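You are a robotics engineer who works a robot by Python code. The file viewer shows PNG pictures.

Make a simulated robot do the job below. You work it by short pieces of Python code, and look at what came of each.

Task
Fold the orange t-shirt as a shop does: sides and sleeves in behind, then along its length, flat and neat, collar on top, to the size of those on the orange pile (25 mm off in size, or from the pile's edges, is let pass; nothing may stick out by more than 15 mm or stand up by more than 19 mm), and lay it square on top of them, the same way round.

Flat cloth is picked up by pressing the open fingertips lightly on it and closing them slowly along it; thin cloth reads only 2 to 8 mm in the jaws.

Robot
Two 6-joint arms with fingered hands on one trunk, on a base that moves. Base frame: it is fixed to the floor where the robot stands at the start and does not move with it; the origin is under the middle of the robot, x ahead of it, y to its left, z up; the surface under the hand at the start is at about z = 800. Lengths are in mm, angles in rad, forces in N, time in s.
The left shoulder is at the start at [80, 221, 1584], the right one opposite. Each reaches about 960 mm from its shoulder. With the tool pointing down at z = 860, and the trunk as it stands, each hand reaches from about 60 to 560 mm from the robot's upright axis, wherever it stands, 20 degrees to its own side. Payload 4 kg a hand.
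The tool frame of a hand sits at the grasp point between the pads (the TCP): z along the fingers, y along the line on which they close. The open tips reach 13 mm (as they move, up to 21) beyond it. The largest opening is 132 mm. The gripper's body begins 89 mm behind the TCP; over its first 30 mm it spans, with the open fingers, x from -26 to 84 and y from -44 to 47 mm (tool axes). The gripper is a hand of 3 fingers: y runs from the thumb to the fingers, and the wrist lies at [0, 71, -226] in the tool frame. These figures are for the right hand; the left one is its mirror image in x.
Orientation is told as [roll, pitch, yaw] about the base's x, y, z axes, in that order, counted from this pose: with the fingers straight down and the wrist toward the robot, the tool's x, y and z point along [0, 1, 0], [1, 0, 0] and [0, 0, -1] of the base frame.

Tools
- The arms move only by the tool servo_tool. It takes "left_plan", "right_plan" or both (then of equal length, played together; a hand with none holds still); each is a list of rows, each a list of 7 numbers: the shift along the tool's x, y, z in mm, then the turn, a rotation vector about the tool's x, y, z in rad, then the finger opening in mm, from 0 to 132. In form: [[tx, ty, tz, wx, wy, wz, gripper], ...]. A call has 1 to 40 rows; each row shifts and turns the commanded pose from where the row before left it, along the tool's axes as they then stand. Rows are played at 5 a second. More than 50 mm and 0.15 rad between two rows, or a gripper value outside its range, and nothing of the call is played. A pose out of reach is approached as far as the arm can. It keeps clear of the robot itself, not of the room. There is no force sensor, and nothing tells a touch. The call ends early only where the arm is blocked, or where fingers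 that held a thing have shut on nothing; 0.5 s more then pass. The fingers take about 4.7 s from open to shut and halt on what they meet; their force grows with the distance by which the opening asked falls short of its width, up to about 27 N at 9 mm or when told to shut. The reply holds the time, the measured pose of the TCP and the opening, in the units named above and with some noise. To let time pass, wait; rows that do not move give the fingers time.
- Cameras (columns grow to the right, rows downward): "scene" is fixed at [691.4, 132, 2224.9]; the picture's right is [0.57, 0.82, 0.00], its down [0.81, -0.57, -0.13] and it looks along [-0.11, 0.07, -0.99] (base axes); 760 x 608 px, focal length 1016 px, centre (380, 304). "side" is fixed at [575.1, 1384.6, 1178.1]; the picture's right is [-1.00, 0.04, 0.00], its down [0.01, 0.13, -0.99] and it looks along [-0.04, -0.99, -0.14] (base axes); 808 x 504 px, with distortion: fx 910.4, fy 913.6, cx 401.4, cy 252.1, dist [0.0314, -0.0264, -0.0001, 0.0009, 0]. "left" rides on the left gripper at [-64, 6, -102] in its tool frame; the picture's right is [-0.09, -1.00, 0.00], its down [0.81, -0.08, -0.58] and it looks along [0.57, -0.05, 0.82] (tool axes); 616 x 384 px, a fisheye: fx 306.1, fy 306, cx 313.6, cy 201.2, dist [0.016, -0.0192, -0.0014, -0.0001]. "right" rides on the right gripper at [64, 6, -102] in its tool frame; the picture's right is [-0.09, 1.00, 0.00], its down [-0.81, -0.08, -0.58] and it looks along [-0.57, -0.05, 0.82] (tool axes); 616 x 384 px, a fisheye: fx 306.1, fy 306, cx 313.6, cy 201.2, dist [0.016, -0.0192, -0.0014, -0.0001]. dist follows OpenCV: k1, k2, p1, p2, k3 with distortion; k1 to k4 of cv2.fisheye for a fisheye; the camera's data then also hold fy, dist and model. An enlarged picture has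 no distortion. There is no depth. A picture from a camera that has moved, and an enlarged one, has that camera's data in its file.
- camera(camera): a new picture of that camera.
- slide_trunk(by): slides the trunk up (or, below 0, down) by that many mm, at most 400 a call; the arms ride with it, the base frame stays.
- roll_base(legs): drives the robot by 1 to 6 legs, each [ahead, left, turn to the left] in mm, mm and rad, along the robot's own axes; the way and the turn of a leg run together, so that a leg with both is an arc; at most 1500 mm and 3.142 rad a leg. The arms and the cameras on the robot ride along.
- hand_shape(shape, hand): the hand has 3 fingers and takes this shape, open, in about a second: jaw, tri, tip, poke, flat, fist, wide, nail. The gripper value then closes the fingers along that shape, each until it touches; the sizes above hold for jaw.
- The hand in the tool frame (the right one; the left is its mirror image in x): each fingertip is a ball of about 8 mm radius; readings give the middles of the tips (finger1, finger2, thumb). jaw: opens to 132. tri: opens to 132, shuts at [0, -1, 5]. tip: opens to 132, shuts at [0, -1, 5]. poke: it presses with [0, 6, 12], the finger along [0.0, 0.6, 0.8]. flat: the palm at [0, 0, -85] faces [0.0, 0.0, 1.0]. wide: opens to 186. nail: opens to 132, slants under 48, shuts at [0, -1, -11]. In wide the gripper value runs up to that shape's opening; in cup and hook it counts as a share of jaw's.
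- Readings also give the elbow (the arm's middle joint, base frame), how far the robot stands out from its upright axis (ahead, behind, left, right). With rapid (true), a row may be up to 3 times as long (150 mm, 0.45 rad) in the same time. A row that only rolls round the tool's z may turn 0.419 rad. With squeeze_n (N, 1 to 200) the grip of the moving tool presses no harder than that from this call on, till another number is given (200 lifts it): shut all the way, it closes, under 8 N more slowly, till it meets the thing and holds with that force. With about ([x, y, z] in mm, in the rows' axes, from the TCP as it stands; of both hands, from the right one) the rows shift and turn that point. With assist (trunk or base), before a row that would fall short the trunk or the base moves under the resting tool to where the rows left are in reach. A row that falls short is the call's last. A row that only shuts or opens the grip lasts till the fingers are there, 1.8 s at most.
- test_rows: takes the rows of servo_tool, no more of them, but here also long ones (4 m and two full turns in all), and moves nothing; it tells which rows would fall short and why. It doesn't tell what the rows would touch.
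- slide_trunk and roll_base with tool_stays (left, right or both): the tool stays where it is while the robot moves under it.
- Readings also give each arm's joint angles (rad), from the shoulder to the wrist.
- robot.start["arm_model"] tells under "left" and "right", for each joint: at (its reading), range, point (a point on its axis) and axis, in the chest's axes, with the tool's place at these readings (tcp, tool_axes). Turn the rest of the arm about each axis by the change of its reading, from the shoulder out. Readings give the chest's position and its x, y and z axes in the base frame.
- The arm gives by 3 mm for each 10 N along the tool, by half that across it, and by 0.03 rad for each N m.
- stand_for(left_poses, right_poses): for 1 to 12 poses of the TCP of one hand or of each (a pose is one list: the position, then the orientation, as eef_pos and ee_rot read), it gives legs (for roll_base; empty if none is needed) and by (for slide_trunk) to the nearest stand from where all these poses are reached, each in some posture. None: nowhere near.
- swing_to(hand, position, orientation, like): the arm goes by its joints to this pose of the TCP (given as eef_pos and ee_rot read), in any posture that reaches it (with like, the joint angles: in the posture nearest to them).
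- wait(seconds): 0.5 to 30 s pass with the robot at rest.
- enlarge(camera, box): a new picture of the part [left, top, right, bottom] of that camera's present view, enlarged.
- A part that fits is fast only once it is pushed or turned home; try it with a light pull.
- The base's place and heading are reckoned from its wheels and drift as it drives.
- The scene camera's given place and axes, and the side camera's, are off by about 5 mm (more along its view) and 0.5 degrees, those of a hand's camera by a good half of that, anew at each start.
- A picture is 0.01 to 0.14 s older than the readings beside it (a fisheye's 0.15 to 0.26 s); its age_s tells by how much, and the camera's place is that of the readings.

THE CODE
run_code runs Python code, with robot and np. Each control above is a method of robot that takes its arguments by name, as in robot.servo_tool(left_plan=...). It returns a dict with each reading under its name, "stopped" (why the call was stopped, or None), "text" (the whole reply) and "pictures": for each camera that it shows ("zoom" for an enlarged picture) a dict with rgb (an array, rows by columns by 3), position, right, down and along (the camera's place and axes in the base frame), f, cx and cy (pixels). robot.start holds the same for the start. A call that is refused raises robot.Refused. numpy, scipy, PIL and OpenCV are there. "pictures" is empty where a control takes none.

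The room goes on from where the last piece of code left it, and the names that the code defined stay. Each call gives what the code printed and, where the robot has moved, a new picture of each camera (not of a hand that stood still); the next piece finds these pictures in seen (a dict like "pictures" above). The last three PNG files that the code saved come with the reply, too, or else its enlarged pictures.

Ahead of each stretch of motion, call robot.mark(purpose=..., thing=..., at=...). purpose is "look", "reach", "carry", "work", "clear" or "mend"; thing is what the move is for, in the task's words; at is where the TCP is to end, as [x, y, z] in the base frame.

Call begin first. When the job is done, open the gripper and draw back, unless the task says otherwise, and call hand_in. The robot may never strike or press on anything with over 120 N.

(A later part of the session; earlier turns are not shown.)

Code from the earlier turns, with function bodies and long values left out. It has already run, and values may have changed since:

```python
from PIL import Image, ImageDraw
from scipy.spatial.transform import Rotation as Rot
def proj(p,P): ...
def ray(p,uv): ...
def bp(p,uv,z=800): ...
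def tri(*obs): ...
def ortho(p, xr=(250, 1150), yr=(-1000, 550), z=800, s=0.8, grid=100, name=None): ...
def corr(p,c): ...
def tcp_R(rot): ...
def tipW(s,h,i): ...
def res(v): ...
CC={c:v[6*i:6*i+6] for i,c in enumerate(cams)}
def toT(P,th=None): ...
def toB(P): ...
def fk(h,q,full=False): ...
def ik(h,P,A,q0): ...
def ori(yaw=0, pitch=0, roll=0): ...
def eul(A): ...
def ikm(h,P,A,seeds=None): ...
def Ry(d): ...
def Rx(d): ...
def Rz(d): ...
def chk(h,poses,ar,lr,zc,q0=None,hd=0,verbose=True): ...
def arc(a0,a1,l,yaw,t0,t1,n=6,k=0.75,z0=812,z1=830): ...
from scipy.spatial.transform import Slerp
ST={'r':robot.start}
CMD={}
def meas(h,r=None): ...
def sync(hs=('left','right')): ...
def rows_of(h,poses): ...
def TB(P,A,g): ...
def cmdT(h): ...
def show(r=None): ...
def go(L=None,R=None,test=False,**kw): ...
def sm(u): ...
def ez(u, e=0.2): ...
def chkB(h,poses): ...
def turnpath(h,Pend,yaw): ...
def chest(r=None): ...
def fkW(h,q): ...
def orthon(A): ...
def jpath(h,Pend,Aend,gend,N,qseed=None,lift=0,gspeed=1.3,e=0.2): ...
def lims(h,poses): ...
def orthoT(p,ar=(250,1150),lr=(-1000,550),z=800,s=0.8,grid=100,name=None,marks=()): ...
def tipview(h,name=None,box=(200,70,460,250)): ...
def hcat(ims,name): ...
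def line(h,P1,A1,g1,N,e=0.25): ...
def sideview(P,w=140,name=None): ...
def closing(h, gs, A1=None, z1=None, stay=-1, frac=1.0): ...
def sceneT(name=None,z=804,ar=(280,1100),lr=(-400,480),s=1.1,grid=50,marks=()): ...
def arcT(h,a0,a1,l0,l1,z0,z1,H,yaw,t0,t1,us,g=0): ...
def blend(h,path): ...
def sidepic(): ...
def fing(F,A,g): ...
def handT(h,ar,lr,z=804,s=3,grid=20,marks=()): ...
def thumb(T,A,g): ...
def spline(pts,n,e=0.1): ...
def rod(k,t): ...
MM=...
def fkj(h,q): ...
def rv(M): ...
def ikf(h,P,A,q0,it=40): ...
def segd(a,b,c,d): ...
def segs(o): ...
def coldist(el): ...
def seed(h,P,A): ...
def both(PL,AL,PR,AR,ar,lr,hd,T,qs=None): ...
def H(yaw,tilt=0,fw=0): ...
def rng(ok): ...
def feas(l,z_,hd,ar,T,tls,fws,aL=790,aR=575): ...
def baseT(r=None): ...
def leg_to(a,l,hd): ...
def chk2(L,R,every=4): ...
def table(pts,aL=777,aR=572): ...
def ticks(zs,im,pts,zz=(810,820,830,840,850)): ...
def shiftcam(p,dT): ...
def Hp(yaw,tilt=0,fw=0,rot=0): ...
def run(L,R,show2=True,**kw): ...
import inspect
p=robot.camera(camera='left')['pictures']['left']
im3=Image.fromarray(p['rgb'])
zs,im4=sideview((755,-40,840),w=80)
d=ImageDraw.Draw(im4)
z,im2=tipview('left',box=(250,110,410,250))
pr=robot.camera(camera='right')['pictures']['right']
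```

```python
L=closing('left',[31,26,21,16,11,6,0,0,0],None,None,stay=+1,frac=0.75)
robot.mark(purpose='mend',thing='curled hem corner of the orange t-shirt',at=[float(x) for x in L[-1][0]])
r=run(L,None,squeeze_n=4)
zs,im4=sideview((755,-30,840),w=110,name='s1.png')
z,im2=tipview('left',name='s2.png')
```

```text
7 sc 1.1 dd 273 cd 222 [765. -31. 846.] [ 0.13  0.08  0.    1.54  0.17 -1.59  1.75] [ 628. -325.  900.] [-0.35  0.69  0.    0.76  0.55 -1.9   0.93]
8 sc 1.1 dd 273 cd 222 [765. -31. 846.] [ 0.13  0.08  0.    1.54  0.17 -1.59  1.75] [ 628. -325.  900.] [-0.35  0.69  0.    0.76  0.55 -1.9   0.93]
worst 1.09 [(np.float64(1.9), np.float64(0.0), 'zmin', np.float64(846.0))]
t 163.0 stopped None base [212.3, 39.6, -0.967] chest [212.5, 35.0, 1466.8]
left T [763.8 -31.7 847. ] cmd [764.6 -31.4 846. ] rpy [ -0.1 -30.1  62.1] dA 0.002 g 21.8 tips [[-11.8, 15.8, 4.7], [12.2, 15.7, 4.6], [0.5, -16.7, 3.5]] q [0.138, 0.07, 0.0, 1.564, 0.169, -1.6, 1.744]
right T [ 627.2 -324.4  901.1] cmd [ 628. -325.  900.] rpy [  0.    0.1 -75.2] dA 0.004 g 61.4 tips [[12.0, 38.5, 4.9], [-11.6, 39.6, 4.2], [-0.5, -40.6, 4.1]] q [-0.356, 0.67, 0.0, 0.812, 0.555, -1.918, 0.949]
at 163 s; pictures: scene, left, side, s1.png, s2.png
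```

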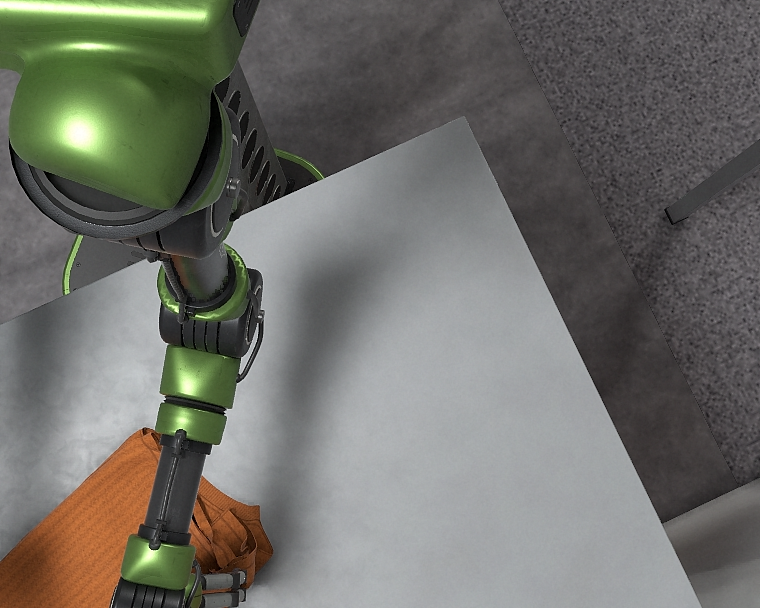

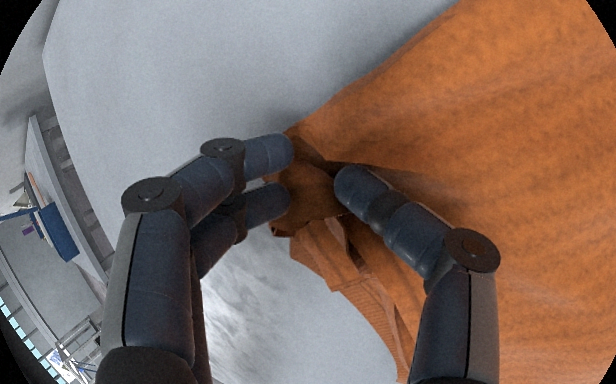

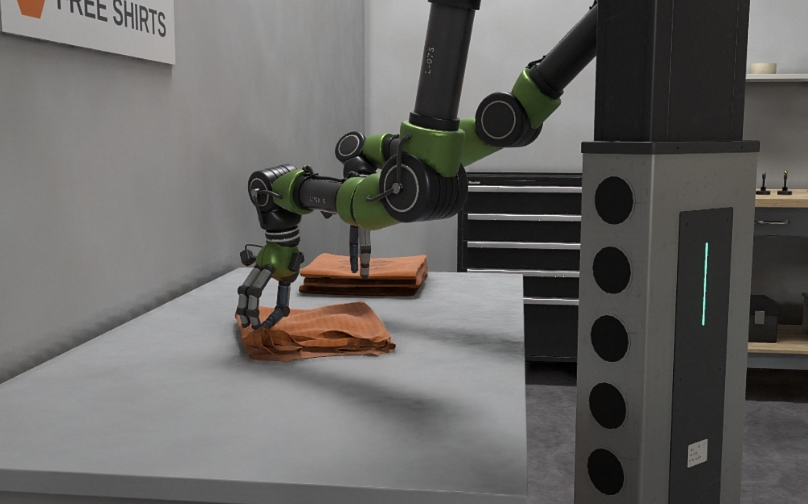

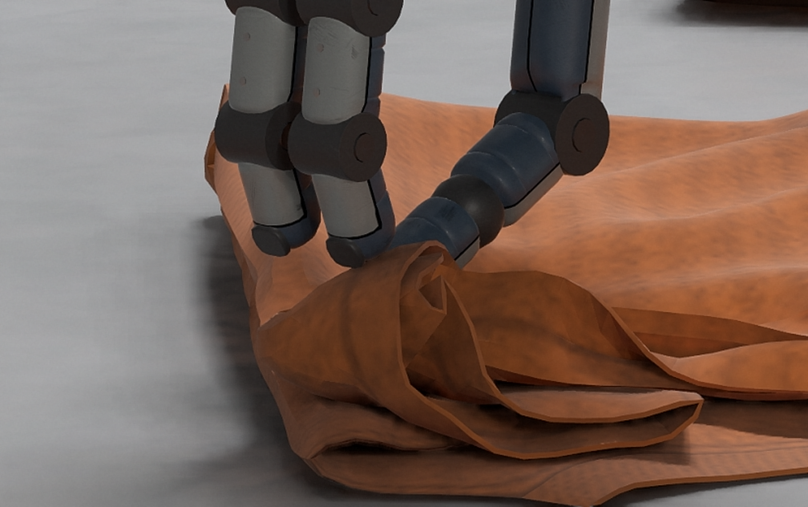

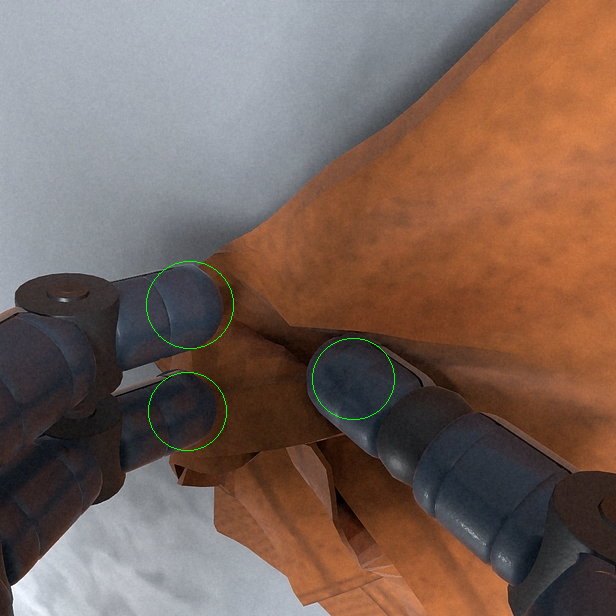

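```python
r=robot.camera(camera='left'); print({k:r[k] for k in r if 'left' in k and k!='pictures'})
zs,im4=sideview((755,-30,840),w=110,name='s1.png')
z=robot.enlarge(camera='left',box=[230,110,390,270])['pictures']['zoom']; Image.fromarray(z['rgb']).save('s2.png')
```

```text
{}
at 163 s; pictures: s1.png, s2.png
```

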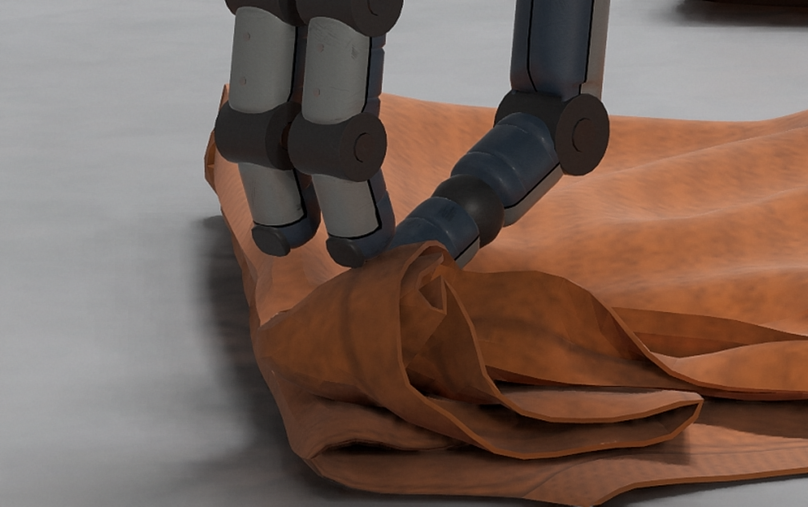

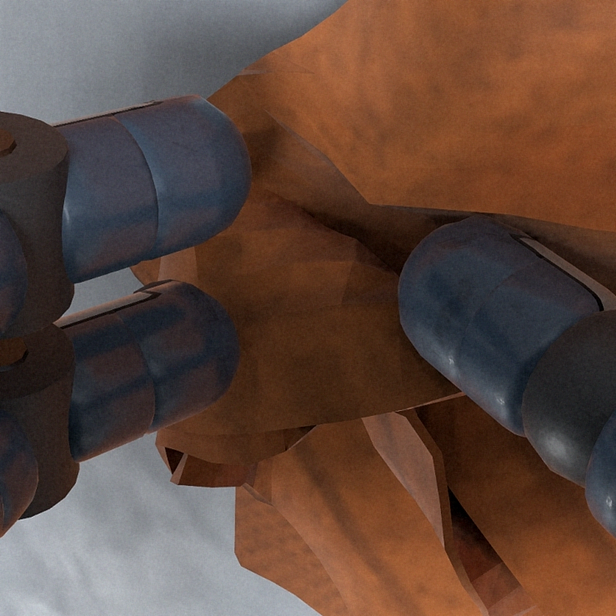

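```python
P,A,g=cmdT('left')
L=[TB(P,A,0)]*2+[TB(P+[1,2,4],A,0),TB(P+[2,5,9],A,0),TB(P+[3,8,14],A,0)]
robot.mark(purpose='mend',thing='curled hem corner of the orange t-shirt',at=[float(x) for x in L[-1][0]])
r=run(L,None,squeeze_n=7)
zs,im4=sideview((755,-30,845),w=110,name='s1.png')
z=robot.enlarge(camera='left',box=[200,80,420,300])['pictures']['zoom']; Image.fromarray(z['rgb']).save('s2.png')
```

```text
4 sc 1.1 dd 282 cd 220 [768. -23. 860.] [ 0.15  0.07  0.    1.59  0.17 -1.64  1.73] [ 628. -325.  900.] [-0.35  0.69  0.    0.76  0.55 -1.9   0.93]
worst 1.09 [(np.float64(5.9), np.float64(0.0), 'zmin', np.float64(846.0))]
t: 164.6
left_eef_pos: [750.1, -157.4, 861.1]
left_ee_rot: [-0.002, -0.525, 0.907]
left_gripper_width: 0.4
left_shape: jaw
left_fingertips: [[-11.9, 8.4, 5.9], [12.6, 7.1, 4.5], [0.1, -8.5, 4.4]]
left_joint angles: [0.157, 0.059, 0.0, 1.618, 0.171, -1.646, 1.731]
left_elbow: [478.0, 53.0, 1095.0]
right_eef_pos: [560.7, -429.4, 901.1]
right_ee_rot: [0.0, 0.002, -1.489]
right_gripper_width: 61.4
right_shape: jaw
right_fingertips: [[12.0, 38.5, 4.9], [-11.6, 39.6, 4.2], [-0.5, -40.6, 4.1]]
right_joint angles: [-0.356, 0.67, 0.0, 0.812, 0.555, -1.918, 0.949]
right_elbow: [288.0, -304.0, 1197.0]
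left joints allow a turn about the tool's z of: [0.524, -1.222]
trunk travel left (down, up): [-719.0, 121.0]
robot x, y, heading: [212.3, 39.6, -0.967]
stands out: [710.0, 290.0, 370.0, 310.0]
chest position: [212.6, 35.0, 1466.8]
chest axes: [[0.567, -0.8237, -0.0028], [0.8237, 0.567, -0.0007], [0.0022, -0.0019, 1.0]]
stopped in row 5 (left hand): the held thing left the tool; the commanded pose is now the measured one
t 164.6 stopped stopped in row 5 (left hand): the held thing left the tool; the commanded pose is now the measured one base [212.3, 39.6, -0.967] chest [212.6, 35.0, 1466.8]
left T [766.1 -23.4 861.1] cmd [767.6 -23.4 860. ] rpy [ -0.1 -30.1  62.1] dA 0.002 g 0.4 tips [[-11.9, 8.4, 5.9], [12.6, 7.1, 4.5], [0.1, -8.5, 4.4]] q [0.157, 0.059, 0.0, 1.618, 0.171, -1.646, 1.731]
right T [ 627.3 -324.4  901.1] cmd [ 628. -325.  900.] rpy [  0.    0.1 -75.2] dA 0.004 g 61.4 tips [[12.0, 38.5, 4.9], [-11.6, 39.6, 4.2], [-0.5, -40.6, 4.1]] q [-0.356, 0.67, 0.0, 0.812, 0.555, -1.918, 0.949]
at 165 s; pictures: scene, left, side, s1.png, s2.png
```

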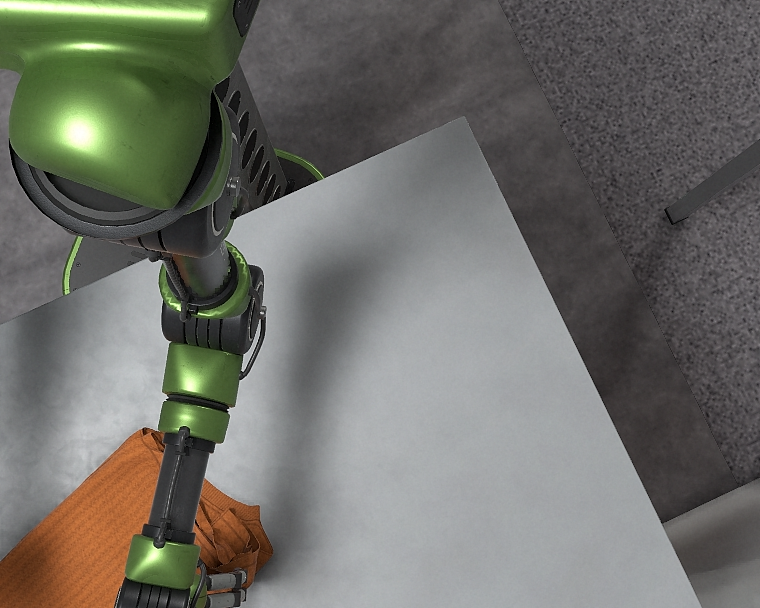

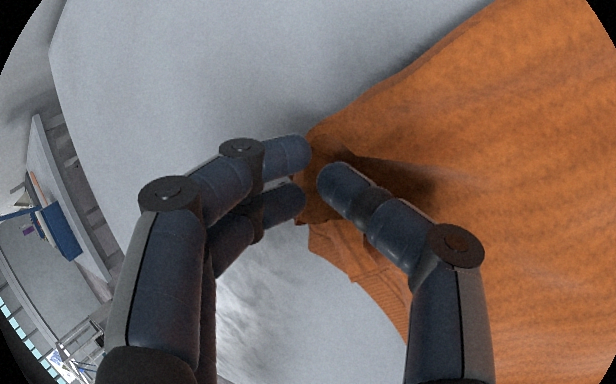

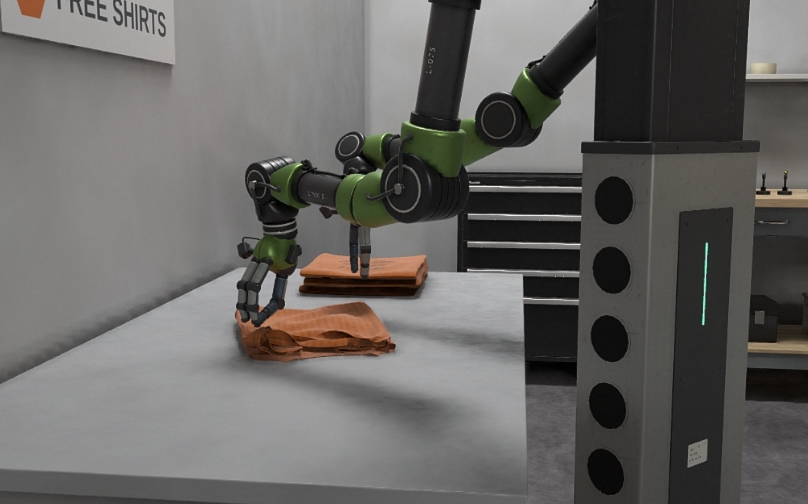

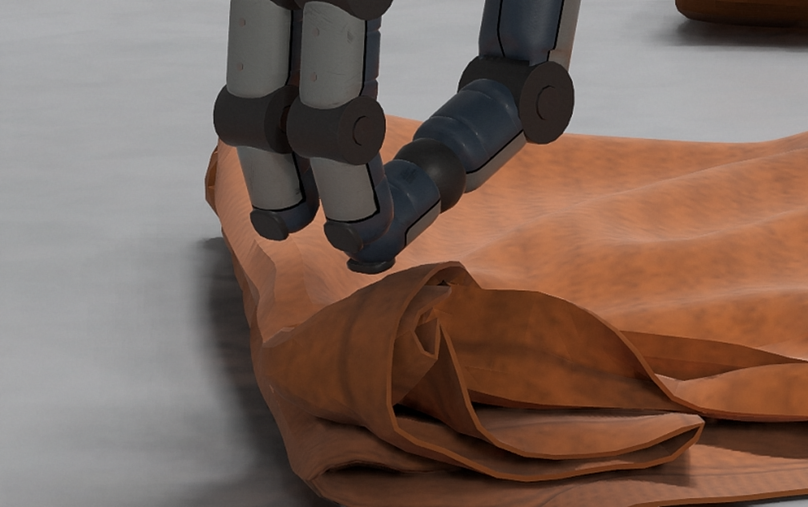

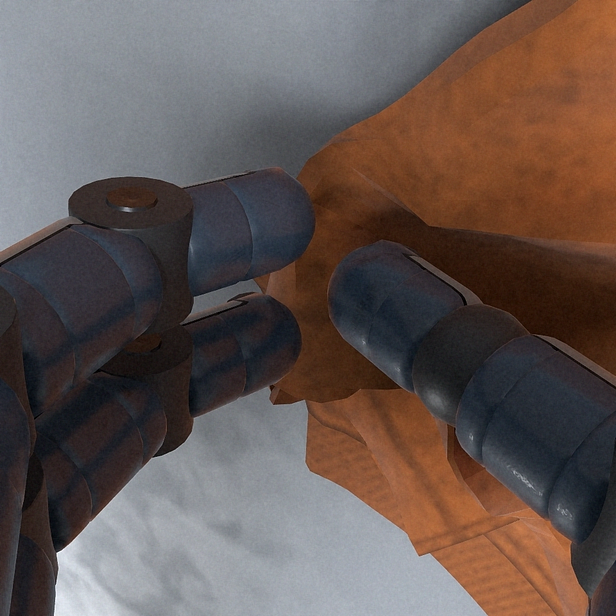

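```python
sync(('left',)); 
PR,AR,_=cmdT('right'); ar,lr,hd=baseT(); T=ST['r']['chest position'][2]
print(ar,lr,hd,T)
for yaw in (-35,-20,-10,5):
  for fw in (0,15):
    s=''
    for P,t in(((764,-37,838),-30),((764,-37,838),-15),((775,-5,875),10),((765,30,836),40)):
        sc,dd,cd,o=both(P,H(yaw,t,fw),PR,AR,ar,lr,hd,T); s+=' | %.1f %s'%(o['left'][2]/0.1 if o['left'][1]<1 else -9,o['left'][0].round(1))
    print(yaw,fw,s)
zs,im4=sideview((700,-20,830),w=230,name='s1.png')
```

```text
202.06550275533021 76.21668187631656 -45.3050187891506 1466.8
-35 0  | -2.2 [ 0.1  0.6  0.   0.6 -0.2 -2.2  0.2] | -2.6 [ 0.1  0.4  0.   1.  -0.2 -2.3  0.1] | -2.8 [ 0.4  0.2  0.   1.5 -0.  -2.3 -0.3] | -0.3 [ 0.7  0.1  0.   1.4  0.3 -2.  -0.7]
-35 15  | -2.1 [ 0.   0.4  0.   0.9 -0.3 -2.2  0.4] | -1.7 [ 0.1  0.3  0.   1.3 -0.2 -2.2  0.2] | -1.0 [ 0.3  0.1  0.   1.7 -0.1 -2.1 -0.2] | 1.8 [ 0.7 -0.1  0.   1.6  0.2 -1.8 -0.7]
-20 0  | -2.1 [ 0.1  0.6  0.   0.7 -0.1 -2.2  0.5] | -2.4 [ 0.2  0.4  0.   1.   0.  -2.3  0.4] | -2.9 [ 0.4  0.2  0.   1.5  0.2 -2.3  0. ] | -0.9 [ 0.7  0.1  0.   1.3  0.4 -2.1 -0.4]
-20 15  | -1.7 [ 0.   0.4  0.   1.  -0.1 -2.2  0.7] | -1.3 [ 0.1  0.2  0.   1.3 -0.1 -2.1  0.5] | -1.1 [ 0.4  0.1  0.   1.7  0.1 -2.1  0.1] | 1.0 [ 0.7 -0.   0.   1.5  0.4 -1.9 -0.5]
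-10 0  | -1.9 [ 0.1  0.5  0.   0.8  0.  -2.2  0.7] | -2.1 [ 0.2  0.4  0.   1.1  0.1 -2.2  0.5] | -2.7 [ 0.5  0.2  0.   1.4  0.3 -2.3  0.2] | -1.2 [ 0.8  0.1  0.   1.3  0.5 -2.1 -0.3]
-10 15  | -1.3 [ 0.1  0.4  0.   1.1 -0.1 -2.1  0.8] | -0.9 [ 0.1  0.2  0.   1.3  0.  -2.1  0.6] | -0.9 [ 0.4  0.   0.   1.7  0.2 -2.1  0.2] | 0.6 [ 0.8 -0.   0.   1.5  0.5 -2.  -0.4]
5 0  | -1.3 [ 0.1  0.5  0.   0.9  0.1 -2.1  1. ] | -1.4 [ 0.2  0.3  0.   1.1  0.3 -2.2  0.8] | -2.2 [ 0.5  0.2  0.   1.5  0.5 -2.2  0.5] | -1.4 [ 0.8  0.1  0.   1.2  0.7 -2.1 -0. ]
5 15  | -0.4 [ 0.1  0.3  0.   1.2  0.  -2.   1.1] | -0.1 [ 0.2  0.2  0.   1.4  0.1 -2.   0.9] | -0.5 [ 0.4  0.   0.   1.7  0.4 -2.1  0.5] | 0.2 [ 0.8  0.   0.   1.5  0.6 -2.  -0.2]
at 165 s; pictures: s1.png
```

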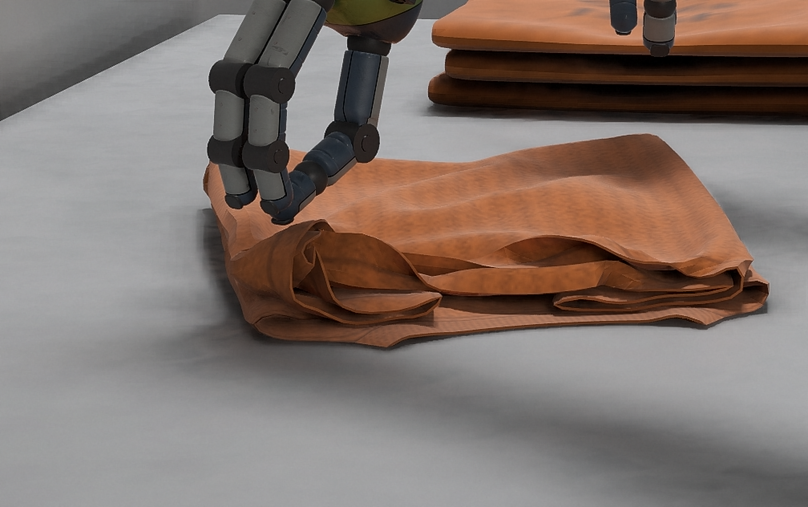

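```python
def sc1(h,P,A,ar,lr,hd,T,q=None):
    Pc=Rz(-hd)@(np.array(P,float)-[ar,lr,0])-[3,0,T]; Ac=Rz(-hd)@A
    o=ikf(h,Pc,Ac,seed(h,Pc,Ac) if q is None else q)
    return (-9 if o[1]>1 else min(o[2]/0.1,(coldist(o[3][3])-62)/15)),o[0]
for lr in (76,0,-60):
  for T in (1467,1520,1560,1585):
    for yaw,fw in ((-10,0),(-10,10),(10,5)):
        s=[sc1('left',P,H(yaw,t,fw),202,lr,-45.3,T)[0] for P,t in(((764,-37,838),-30),((764,-37,838),-15),((775,-5,875),10),((765,30,836),40))]
        print(lr,T,yaw,fw,np.round(s,1))
```

```text
76 1467 -10 0 [-1.9 -2.1 -2.7 -1.2]
76 1467 -10 10 [-1.6 -1.4 -1.6 -0.1]
76 1467 10 5 [-0.8 -0.7 -1.5 -0.9]
76 1520 -10 0 [-9.  -0.1 -1.2  0.4]
76 1520 -10 10 [ 0.7  0.4 -0.1  1.4]
76 1520 10 5 [ 1.3  1.  -0.1  0.5]
76 1560 -10 0 [-9.   1.7  0.1  1.9]
76 1560 -10 10 [-9.   2.   1.1  2.7]
76 1560 10 5 [-9.   2.5  1.1  1.8]
76 1585 -10 0 [-9.  -9.   1.   3.1]
76 1585 -10 10 [-9.   3.3  1.9  3.7]
76 1585 10 5 [-9.   3.6  1.8  3. ]
0 1467 -10 0 [-2.9 -2.8 -3.3 -1.9]
0 1467 -10 10 [-2.2 -1.8 -2.1 -0.9]
0 1467 10 5 [-1.6 -1.4 -2.3 -1.9]
0 1520 -10 0 [-0.7 -1.  -1.7 -0.2]
0 1520 -10 10 [-0.3 -0.1 -0.5  0.7]
0 1520 10 5 [ 0.2  0.2 -0.9 -0.4]
0 1560 -10 0 [-9.   0.7 -0.5  1.4]
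0 1560 -10 10 [1.5 1.3 0.7 2.1]
0 1560 10 5 [2.  1.6 0.3 1.1]
0 1585 -10 0 [-9.   2.1  0.4  2.8]
0 1585 -10 10 [0.8 2.3 1.5 3.1]
0 1585 10 5 [2.2 2.6 1.1 2.6]
-60 1467 -10 0 [-3.1 -2.9 -3.5 -2.3]
-60 1467 -10 10 [-2.3 -1.9 -2.3 -1.3]
-60 1467 10 5 [-1.9 -1.8 -2.9 -2.5]
-60 1520 -10 0 [-1.2 -1.2 -2.  -0.4]
-60 1520 -10 10 [-0.6 -0.2 -0.7  0.4]
-60 1520 10 5 [-0.1 -0.1 -1.4 -0.8]
-60 1560 -10 0 [ 0.8  0.3 -0.7  1.3]
-60 1560 -10 10 [0.9 1.1 0.5 1.9]
-60 1560 10 5 [ 1.4  1.2 -0.2  1. ]
-60 1585 -10 0 [-9.   1.4  0.2  1.1]
-60 1585 -10 10 [2.2 2.  1.3 3. ]
-60 1585 10 5 [ 2.6  2.2  0.6 -9. ]
at 165 s; pictures: none, as the robot has not moved
```

```python
u_=np.array([-0.326,0.946,0]); v_=np.array([0.946,0.326,0])
PN=np.array([630,-358,818.])+22*v_+12*u_; PF=np.array([870,-275,818.])-22*v_+12*u_
print(PN,PF)
for hd in (-45.3,-30):
 for lr in (76,0,-60,-120):
  for T in (1400,1467,1520,1560):
    s=[]
    for t,fl,fr in ((-20,0,0),(-35,0,0),(-35,15,0),(-35,15,15)):
        a=sc1('left',PF,Hp(90,t,fl,19),202,lr,hd,T)[0]; b=sc1('right',PN,Hp(-90,t,fr,19),202,lr,hd,T)[0]
        sc,dd,cd,o=both(PF,Hp(90,t,fl,19),PN,Hp(-90,t,fr,19),202,lr,hd,T)
        s.append('%.1f/%.1f/%.0f'%(a,b,dd))
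    print(hd,lr,T,s)
```

```text
[ 646.9   -339.476  818.   ] [ 845.276 -270.82   818.   ]
-45.3 76 1400 ['1.0/-9.0/254', '-9.0/-9.0/266', '-9.0/-9.0/218', '-9.0/-9.0/241']
-45.3 76 1467 ['-9.0/-9.0/262', '-9.0/-9.0/273', '-9.0/-9.0/226', '-9.0/-9.0/249']
-45.3 76 1520 ['-9.0/-9.0/269', '-9.0/-9.0/279', '-9.0/-9.0/233', '-9.0/-9.0/254']
-45.3 76 1560 ['-9.0/-9.0/274', '-9.0/-9.0/283', '-9.0/-9.0/238', '-9.0/-9.0/258']
-45.3 0 1400 ['4.2/-9.0/237', '-9.0/-9.0/265', '1.9/-9.0/211', '1.9/-9.0/230']
-45.3 0 1467 ['3.0/-9.0/260', '-9.0/-9.0/273', '-9.0/-9.0/223', '-9.0/-9.0/244']
-45.3 0 1520 ['-9.0/-9.0/269', '-9.0/-9.0/279', '-9.0/-9.0/230', '-9.0/-9.0/251']
-45.3 0 1560 ['-9.0/-9.0/274', '-9.0/-9.0/283', '-9.0/-9.0/235', '-9.0/-9.0/255']
-45.3 -60 1400 ['4.9/-9.0/231', '4.2/-9.0/247', '3.0/-9.0/201', '3.0/-9.0/216']
-45.3 -60 1467 ['5.4/-9.0/250', '-9.0/-9.0/267', '2.3/-9.0/215', '2.3/-9.0/232']
-45.3 -60 1520 ['2.4/-9.0/262', '-9.0/-9.0/278', '-9.0/-9.0/227', '-9.0/-9.0/247']
-45.3 -60 1560 ['-9.0/-9.0/273', '-9.0/-9.0/282', '-9.0/-9.0/233', '-9.0/-9.0/252']
-45.3 -120 1400 ['5.7/-9.0/216', '4.9/-9.0/227', '3.9/-9.0/189', '3.9/-9.0/203']
-45.3 -120 1467 ['6.2/-9.0/241', '4.6/-9.0/250', '3.5/-9.0/204', '3.5/-9.0/219']
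-45.3 -120 1520 ['5.6/-9.0/252', '-9.0/-9.0/266', '2.6/-9.0/218', '2.6/-9.0/235']
-45.3 -120 1560 ['1.8/-9.0/265', '-9.0/-9.0/280', '-9.0/-9.0/255', '-9.0/-9.0/280']
-30 76 1400 ['-9.0/-9.0/207', '-9.0/-9.0/225', '-9.0/-9.0/202', '-9.0/-9.0/217']
-30 76 1467 ['-9.0/-9.0/221', '-9.0/-9.0/237', '-9.0/-9.0/212', '-9.0/-9.0/225']
-30 76 1520 ['-9.0/-9.0/232', '-9.0/-9.0/246', '-9.0/-9.0/220', '-9.0/-9.0/232']
-30 76 1560 ['-9.0/-9.0/239', '-9.0/-9.0/252', '-9.0/-9.0/225', '-9.0/-9.0/237']
-30 0 1400 ['-9.0/-0.1/208', '-9.0/-9.0/220', '-9.0/-9.0/194', '-9.0/-9.0/205']
-30 0 1467 ['-9.0/-9.0/219', '-9.0/-9.0/230', '-9.0/-9.0/203', '-9.0/-9.0/213']
-30 0 1520 ['-9.0/-9.0/227', '-9.0/-9.0/240', '-9.0/-9.0/212', '-9.0/-9.0/224']
-30 0 1560 ['-9.0/-9.0/235', '-9.0/-9.0/247', '-9.0/-9.0/218', '-9.0/-9.0/230']
-30 -60 1400 ['4.8/-0.1/210', '-9.0/-9.0/187', '-9.0/-9.0/156', '-9.0/-0.2/202']
-30 -60 1467 ['-9.0/-9.0/213', '-9.0/-9.0/228', '-9.0/-9.0/199', '-9.0/-9.0/216']
-30 -60 1520 ['-9.0/-9.0/226', '-9.0/-9.0/238', '-9.0/-9.0/207', '-9.0/-9.0/222']
-30 -60 1560 ['-9.0/-9.0/234', '-9.0/-9.0/245', '-9.0/-9.0/214', '-9.0/-9.0/227']
-30 -120 1400 ['5.4/0.4/210', '3.2/-0.4/210', '3.4/-0.4/180', '3.4/-0.1/203']
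-30 -120 1467 ['4.6/1.7/210', '-9.0/-9.0/234', '-9.0/-9.0/200', '-9.0/-9.0/213']
-30 -120 1520 ['-9.0/-9.0/226', '-9.0/-9.0/239', '-9.0/-9.0/205', '-9.0/-9.0/221']
-30 -120 1560 ['-9.0/-9.0/236', '-9.0/-9.0/246', '-9.0/-9.0/212', '-9.0/-9.0/226']
at 165 s; pictures: none, as the robot has not moved
```

```python
print({h:MM[h]['rg'].round(2).tolist() for h in MM})
def sc1(h,P,A,ar,lr,hd,T,q=None):
    Pc=Rz(-hd)@(np.array(P,float)-[ar,lr,0])-[3,0,T]; Ac=Rz(-hd)@A
    s0=np.array(seed(h,Pc,Ac)); best=(-9,s0,99)
    for d in ([0]*7,[0,0,0,0.3,0,-0.5,0],[0,0,0,0.3,0,0.5,0],[0,-0.1,0,0.5,-s0[4],-0.4,0]):
        o=ikf(h,Pc,Ac,s0+d if q is None else q,it=60)
        s=(-9 if o[1]>1 else min(o[2]/0.1,(coldist(o[3][3])-62)/15))
        if s>best[0] or (best[0]==-9 and o[1]<best[2]): best=(s,o[0],o[1])
        if s>0.5: break
    return best
for lr in (-60,-120,-200):
  for T in (1400,1467,1520):
    for t,fr in ((-20,0),(-35,0),(-35,15)):
        b=sc1('right',PN,Hp(-90,t,fr,19),202,lr,-45.3,T); print(lr,T,t,fr,round(b[0],1),b[1].round(2),round(b[2]))
```

```text
{'left': [[-1.87, 1.87], [-1.15, 2.16], [0.0, 0.0], [0.03, 2.57], [-2.86, 2.86], [-2.01, 2.01], [-3.0, 3.0]], 'right': [[-1.87, 1.87], [-1.15, 2.16], [0.0, 0.0], [0.03, 2.57], [-2.86, 2.86], [-2.01, 2.01], [-3.0, 3.0]]}
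-60 1400 -20 0 -9 [-0.46  0.71  0.    0.62  0.82 -1.97  0.97] 21
-60 1400 -35 0 -9 [-0.41  0.71  0.    0.56  0.95 -2.15  0.95] 71
-60 1400 -35 15 -9 [-0.37  0.65  0.    0.63  1.01 -2.11  0.74] 48
-60 1467 -20 0 -9 [-0.46  0.67  0.    0.56  0.76 -1.9   0.88] 59
-60 1467 -35 0 -9 [-0.41  0.79  0.    0.26  0.45 -1.2   0.77] 99
-60 1467 -35 15 -9 [-0.37  0.62  0.    0.56  0.93 -2.07  0.61] 91
-60 1520 -20 0 -9 [-0.46  0.6   0.    0.58  0.73 -1.86  0.84] 89
-60 1520 -35 0 -9 [-0.41  0.74  0.    0.26  0.45 -1.2   0.77] 99
-60 1520 -35 15 -9 [-0.38  0.5   0.    0.7   0.95 -1.89  0.64] 98
-120 1400 -20 0 -9 [-0.55  0.95  0.    0.09  0.83 -1.72  0.83] 7
-120 1400 -35 0 -9 [-0.5   0.65  0.    0.66  1.05 -2.06  1.06] 49
-120 1400 -35 15 -9 [-0.46  0.67  0.    0.55  1.06 -2.02  0.75] 33
-120 1467 -20 0 -9 [-0.56  0.65  0.    0.56  0.82 -1.83  0.94] 46
-120 1467 -35 0 -9 [-0.5   0.63  0.    0.56  0.96 -2.03  0.92] 93
-120 1467 -35 15 -9 [-0.46  0.6   0.    0.56  1.   -1.99  0.66] 73
-120 1520 -20 0 -9 [-0.56  0.6   0.    0.56  0.79 -1.79  0.89] 77
-120 1520 -35 0 -9 [-0.49  0.73  0.    0.26  0.49 -1.2   0.85] 99
-120 1520 -35 15 -9 [-0.47  0.48  0.    0.7   1.01 -1.83  0.68] 86
-200 1400 -20 0 1.9 [-0.69  0.77  0.    0.44  0.92 -1.74  1.04] 0
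-200 1400 -35 0 -9 [-0.62  0.65  0.    0.64  1.12 -1.94  1.11] 36
-200 1400 -35 15 -9 [-0.59  0.69  0.    0.47  1.13 -1.86  0.76] 13
-200 1467 -20 0 -9 [-0.69  0.64  0.    0.56  0.89 -1.73  1.02] 35
-200 1467 -35 0 -9 [-0.62  0.62  0.    0.56  1.05 -1.91  0.99] 77
-200 1467 -35 15 -9 [-0.59  0.55  0.    0.62  1.1  -1.87  0.76] 54
-200 1520 -20 0 -9 [-0.69  0.59  0.    0.56  0.86 -1.68  0.97] 67
-200 1520 -35 0 -9 [-0.62  0.71  0.    0.26  0.53 -1.2   0.96] 99
-200 1520 -35 15 -9 [-0.59  0.51  0.    0.61  1.06 -1.84  0.7 ] 88
at 165 s; pictures: none, as the robot has not moved
```

```python
CMD['left']=(*meas('left'),0.)
A1=H(0,-20,8); P1=np.array([766,-52,885.])
print(sc1('left',P1,A1,*baseT(),1557))
robot.mark(purpose='mend',thing='curled hem corner of the orange t-shirt',at=[float(x) for x in toB(P1)])
r=robot.slide_trunk(by=90); ST['r']=r; sync(); 
L=line('left',P1,A1,46,12)
r=run(L,None)
```

```text
(np.float64(0.5094982099125), array([ 0.1321,  0.3768,  0.    ,  0.9495,  0.1315, -1.9562,  0.8175]), np.float64(0.006380245231531108))
7 sc 1.0 dd 273 cd 288 [766. -44. 903.] [ 0.15  0.27  0.    1.19  0.2  -1.91  1.08] [ 627. -324.  991.] [-0.35  0.69  0.    0.77  0.55 -1.9   0.94]
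11 sc 0.5 dd 265 cd 323 [766. -52. 885.] [ 0.13  0.38  0.    0.95  0.13 -1.96  0.82] [ 627. -324.  991.] [-0.35  0.69  0.    0.77  0.55 -1.9   0.94]
worst 0.5 [(np.float64(8.0), np.float64(0.12), 'zmin', np.float64(885.0))]
t 169.1 stopped None base [212.3, 39.6, -0.967] chest [213.1, 34.4, 1556.8]
left T [766.1 -52.5 885.5] cmd [766. -52. 885.] rpy [19.9 -8.1  0.1] dA 0.003 g 45.1 tips [[-11.5, 31.1, 5.3], [12.8, 30.4, 4.3], [-0.4, -32.2, 3.8]] q [0.138, 0.356, 0.0, 0.997, 0.129, -1.974, 0.817]
right T [ 627.2 -324.4  990.8] cmd [ 627.4 -324.3  990.7] rpy [  0.    0.1 -75.2] dA 0.000 g 61.4 tips [[12.0, 38.5, 4.9], [-11.6, 39.6, 4.2], [-0.5, -40.6, 4.1]] q [-0.356, 0.667, 0.0, 0.817, 0.555, -1.92, 0.951]
at 169 s; pictures: scene, right, left, side
```

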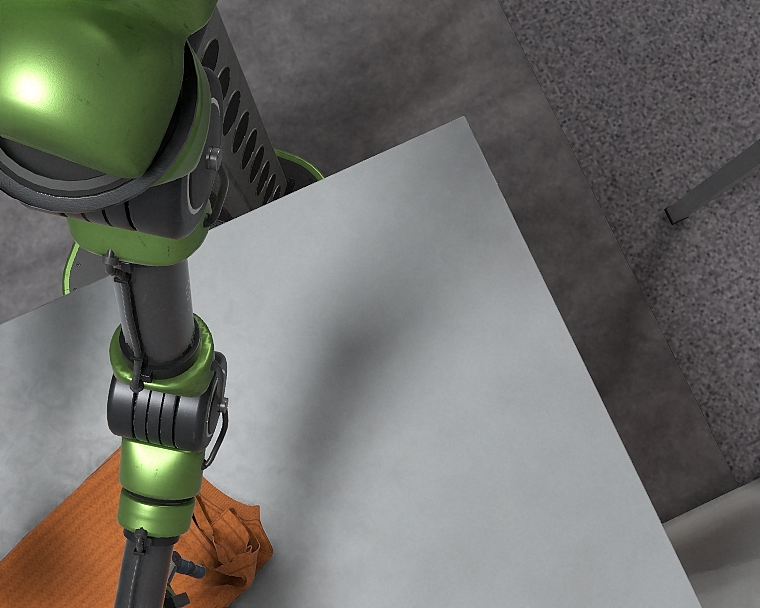

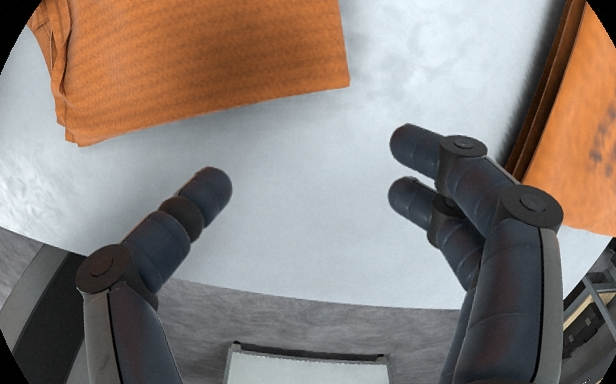

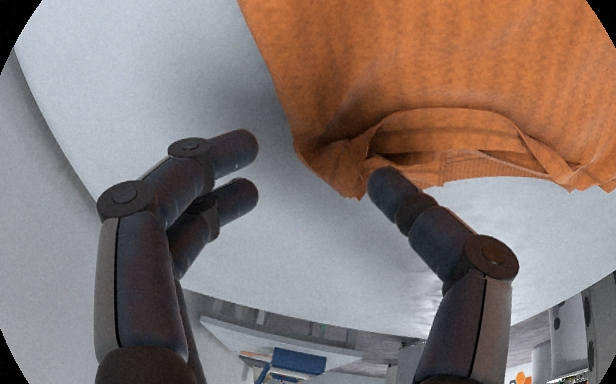

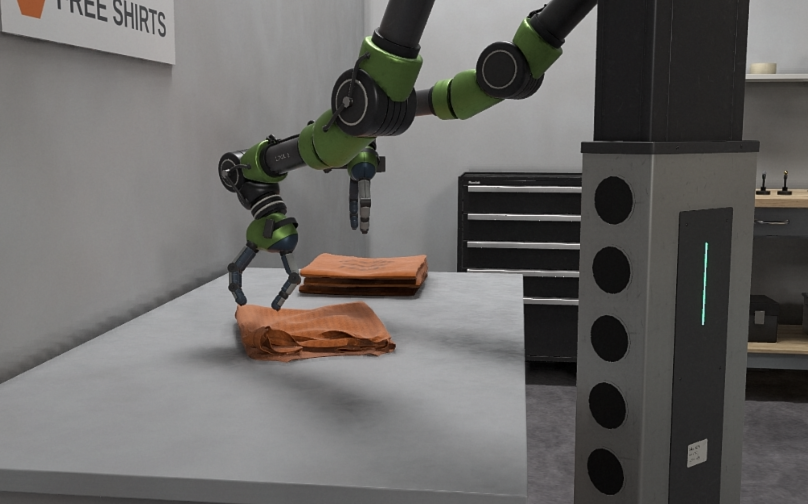

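```python
zl=robot.enlarge(camera='left',box=[280,80,460,220])['pictures']['zoom']; Image.fromarray(zl['rgb']).save('s1.png')
zs,im4=sideview((745,-30,835),w=110); im4.save('s2.png')
im=handT('left',(640,830),(-130,70),z=838,s=4); im.save('s3.png')
print(zl['rgb'].shape,toT(zl['position']))
```

```text
(616, 616, 3) [ 762.274 -146.899  960.3  ]
at 169 s; pictures: s1.png, s2.png, s3.png
```

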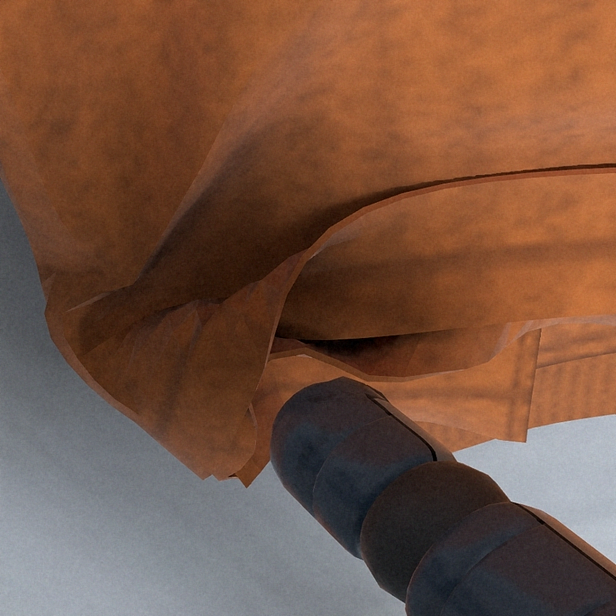

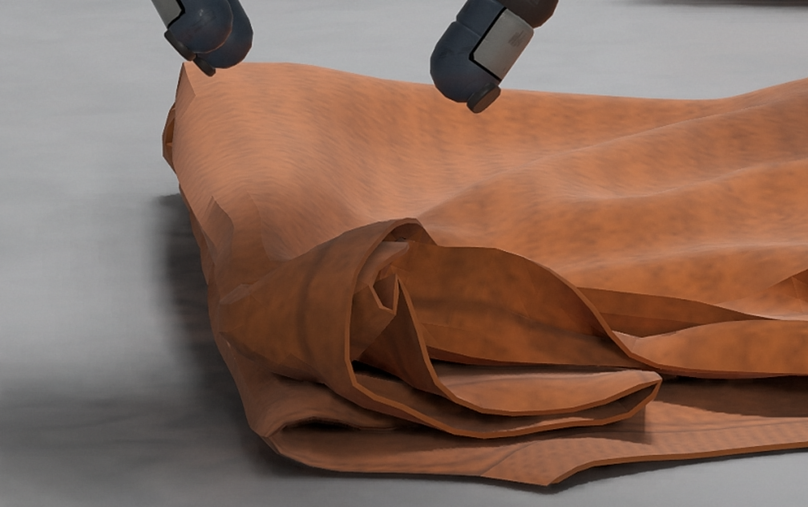

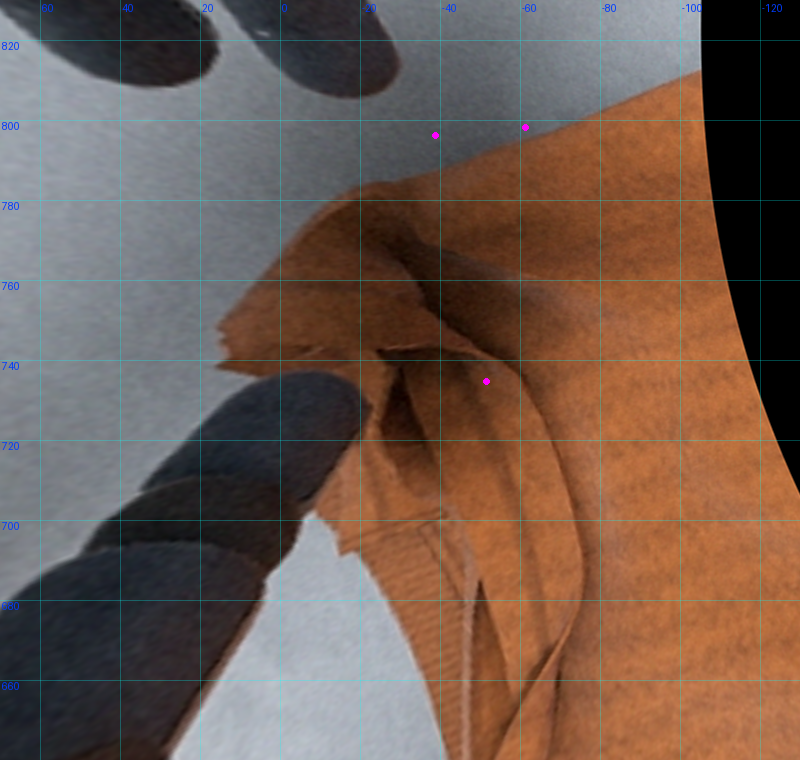

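```python
for a,b in (((310,250),(435,245)),((75,345),(222,335)),((48,300),(215,205)),((278,325),(400,222)),((250,410),(355,280)),((250,470),(352,385)),((540,335),(660,378)),((527,440),(550,485)),((400,190),(530,260))):
    X,e=tri((zl,a),(zs,b)); print(a,b,toT(X).round(1),np.round(e,1))
for i in range(3):
    X=tipW(ST['r'],'left',i); print(toT(X).round(1),proj(zs,X).round(),proj(zl,X).round())
PR,AR,_=cmdT('right')
for yaw in (90,80,60,40,20,5):
    print(yaw,[round(float(sc1('left',P,H(yaw,t,fw),*baseT(),1557)[0]),1) for P,t,fw in(((756,-18,834),0,0),((756,-18,834),-10,0),((765,0,860),10,0),((772,15,840),20,0),((772,15,840),30,0),((772,15,840),30,-10))])
```

```text
(310, 250) (435, 245) [741.3 -45.8 833.7] [0.6 0.6]
(75, 345) (222, 335) [780.2   0.  821.4] [0.2 0.2]
(48, 300) (215, 205) [786.8 -31.  843.8] [4. 4.]
(278, 325) (400, 222) [745.  -34.7 841.4] [2. 2.]
(250, 410) (355, 280) [745.3  -3.  834.3] [3.7 3.7]
(250, 470) (352, 385) [736.8  35.4 819.2] [2.3 2.3]
(540, 335) (660, 378) [683.3 -16.6 809.8] [2.4 2.4]
(527, 440) (550, 485) [682.4  26.9 799.8] [13.6 13.6]
(400, 190) (530, 260) [725.6 -57.  827.8] [3.6 3.6]
[798.1 -61.4 881.1] [220.  29.] [-125.  316.]
[796.1 -38.9 890.1] [199.   9.] [-112.  479.]
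[734.7 -51.6 877.3] [468.  60.] [351. 436.]
90 [8.5, 8.6, 7.2, 6.5, 5.6, 5.2]
80 [7.4, 7.5, 6.1, 5.5, 4.6, 4.2]
60 [5.3, 5.4, 4.1, 3.8, 3.2, 2.8]
40 [3.6, 3.7, 2.4, 2.5, 2.2, 1.9]
20 [2.3, 2.3, 1.2, 1.7, 1.6, 1.5]
5 [1.6, 1.6, 0.7, 1.3, 1.4, 1.3]
at 169 s; pictures: none, as the robot has not moved
```

```python
A1=H(86,0,0); P0,A0,g0=cmdT('left')
pts=spline([P0,[758,-28,884],[753,-18,866],[753,-17,850],[753,-17,834]],18,e=0.15)
sl=Slerp([0,1],Rot.from_matrix([A0,A1])); L=[]
for i,p in enumerate(pts):
    u=min(1,float(ez(min(1,(i+1)/13),0.15))); L.append(TB(p,sl(u).as_matrix(),46+8*u))
robot.mark(purpose='mend',thing='curled hem corner of the orange t-shirt',at=[float(x) for x in L[-1][0]])
r=run(L,None)
zs,im4=sideview((750,-20,835),w=110,name='s1.png')
z,im2=tipview('left',name='s2.png',box=(190,60,450,300))
```

```text
7 sc 1.1 dd 335 cd 245 [755. -22. 878.] [ 0.37  0.13  0.    1.3   0.56 -1.64  1.41] [ 627. -324.  991.] [-0.35  0.69  0.    0.76  0.55 -1.9   0.93]
15 sc 1.1 dd 366 cd 200 [753. -17. 838.] [ 0.45  0.01  0.    1.31  0.72 -1.21  1.62] [ 627. -324.  991.] [-0.35  0.69  0.    0.76  0.55 -1.9   0.93]
17 sc 1.1 dd 367 cd 202 [753. -17. 834.] [ 0.45  0.01  0.    1.3   0.73 -1.2   1.61] [ 627. -324.  991.] [-0.35  0.69  0.    0.76  0.55 -1.9   0.93]
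worst 0.54 [(np.float64(5.5), np.float64(0.137), 'zmin', np.float64(834.0))]
t 173.0 stopped None base [212.3, 39.6, -0.967] chest [212.8, 35.2, 1556.8]
left T [753.4 -16.9 834.7] cmd [753. -17. 834.] rpy [ 0.2  0.  86. ] dA 0.003 g 53.3 tips [[-12.3, 35.2, 5.3], [12.4, 34.8, 5.8], [0.4, -34.6, 3.7]] q [0.463, 0.009, 0.0, 1.316, 0.726, -1.218, 1.606]
right T [ 627.2 -324.3  990.9] cmd [ 627.4 -324.3  990.7] rpy [  0.    0.1 -75.2] dA 0.000 g 61.4 tips [[12.0, 38.5, 4.9], [-11.6, 39.6, 4.2], [-0.5, -40.6, 4.1]] q [-0.356, 0.67, 0.0, 0.812, 0.555, -1.918, 0.949]
at 173 s; pictures: scene, left, side, s1.png, s2.png
```

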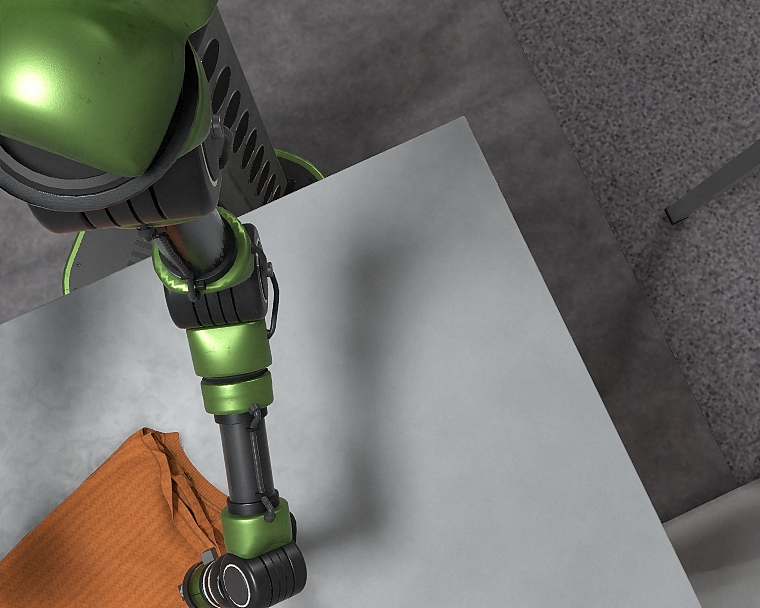

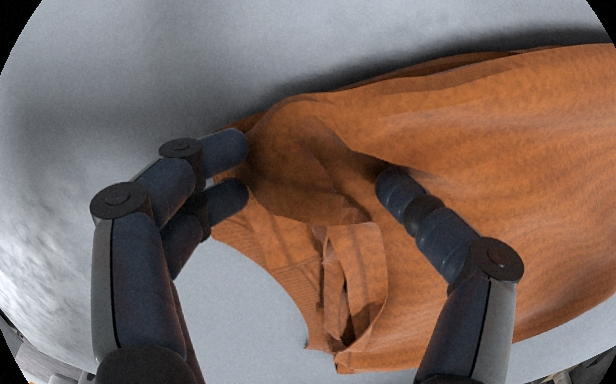

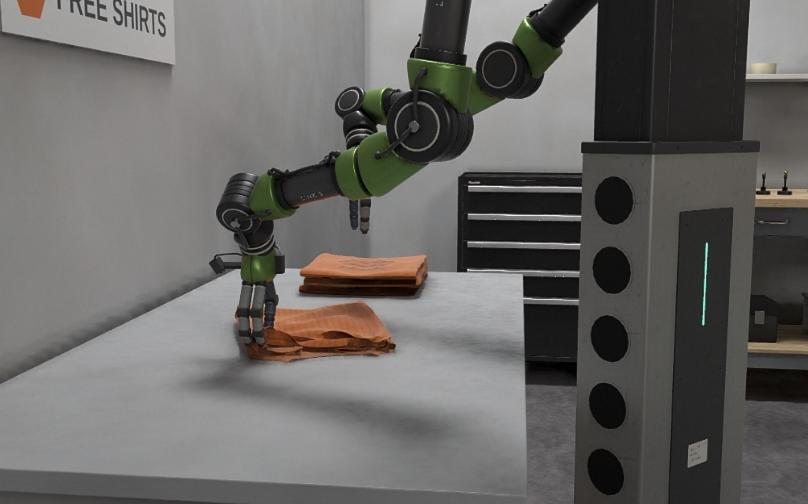

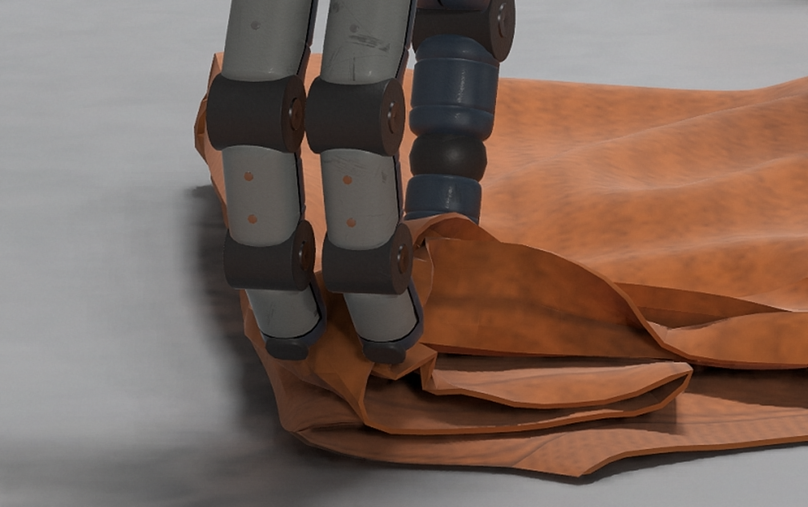

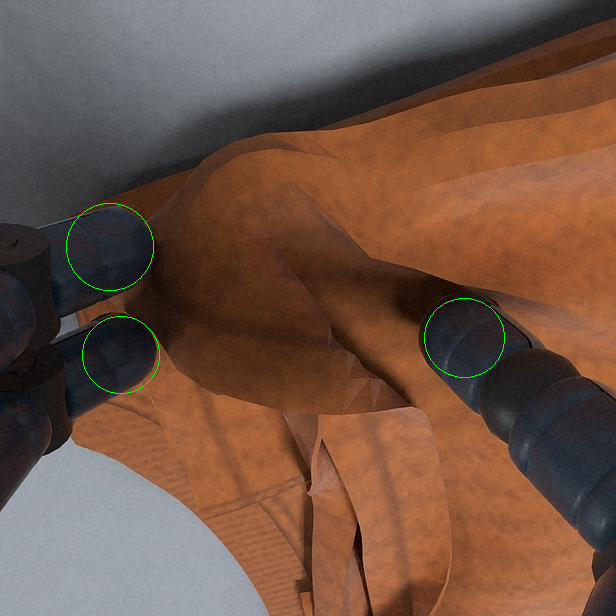

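```python
P,A,g=cmdT('left'); d=A[:,1].copy()
gs=[52,47,42,37,32,27,22,17,12,7,0,0,0]; zs_=[831,831,831,831.5,832,833,834,835,836,837,837,837,837]
L=[]
for gi,z_ in zip(gs,zs_):
    Q=P+0.65*d*(g-max(gi,6))/2; Q[2]=z_; Q[0]-=2; L.append(TB(Q,A,gi))
robot.mark(purpose='mend',thing='curled hem corner of the orange t-shirt',at=[float(x) for x in L[-1][0]])
r=run(L,None,squeeze_n=8)
zs,im4=sideview((750,-10,835),w=110,name='s1.png')
z,im2=tipview('left',name='s2.png',box=(190,60,450,300))
```

```text
7 sc 1.1 dd 377 cd 197 [752.  -5. 835.] [ 0.48 -0.    0.    1.32  0.72 -1.23  1.59] [ 627. -324.  991.] [-0.35  0.69  0.    0.76  0.55 -1.9   0.93]
12 sc 1.1 dd 379 cd 195 [752.  -1. 837.] [ 0.49 -0.01  0.    1.33  0.72 -1.24  1.58] [ 627. -324.  991.] [-0.35  0.69  0.    0.76  0.55 -1.9   0.93]
worst 1.05 [(np.float64(3.6), np.float64(0.0), 'zmin', np.float64(831.0))]
t 176.5 stopped None base [212.3, 39.6, -0.967] chest [212.7, 35.2, 1556.8]
left T [752.3  -1.9 837.2] cmd [752.1  -1.4 837. ] rpy [ 0.2  0.  86. ] dA 0.003 g 9.2 tips [[-12.2, 10.1, 3.9], [12.1, 10.0, 2.4], [0.2, -9.2, 2.5]] q [0.503, -0.01, 0.0, 1.344, 0.724, -1.251, 1.583]
right T [ 627.2 -324.3  991. ] cmd [ 627.4 -324.3  990.7] rpy [  0.    0.1 -75.2] dA 0.000 g 61.4 tips [[12.0, 38.5, 4.9], [-11.6, 39.6, 4.2], [-0.5, -40.6, 4.1]] q [-0.356, 0.67, 0.0, 0.812, 0.553, -1.918, 0.949]
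at 177 s; pictures: scene, left, side, s1.png, s2.png
```

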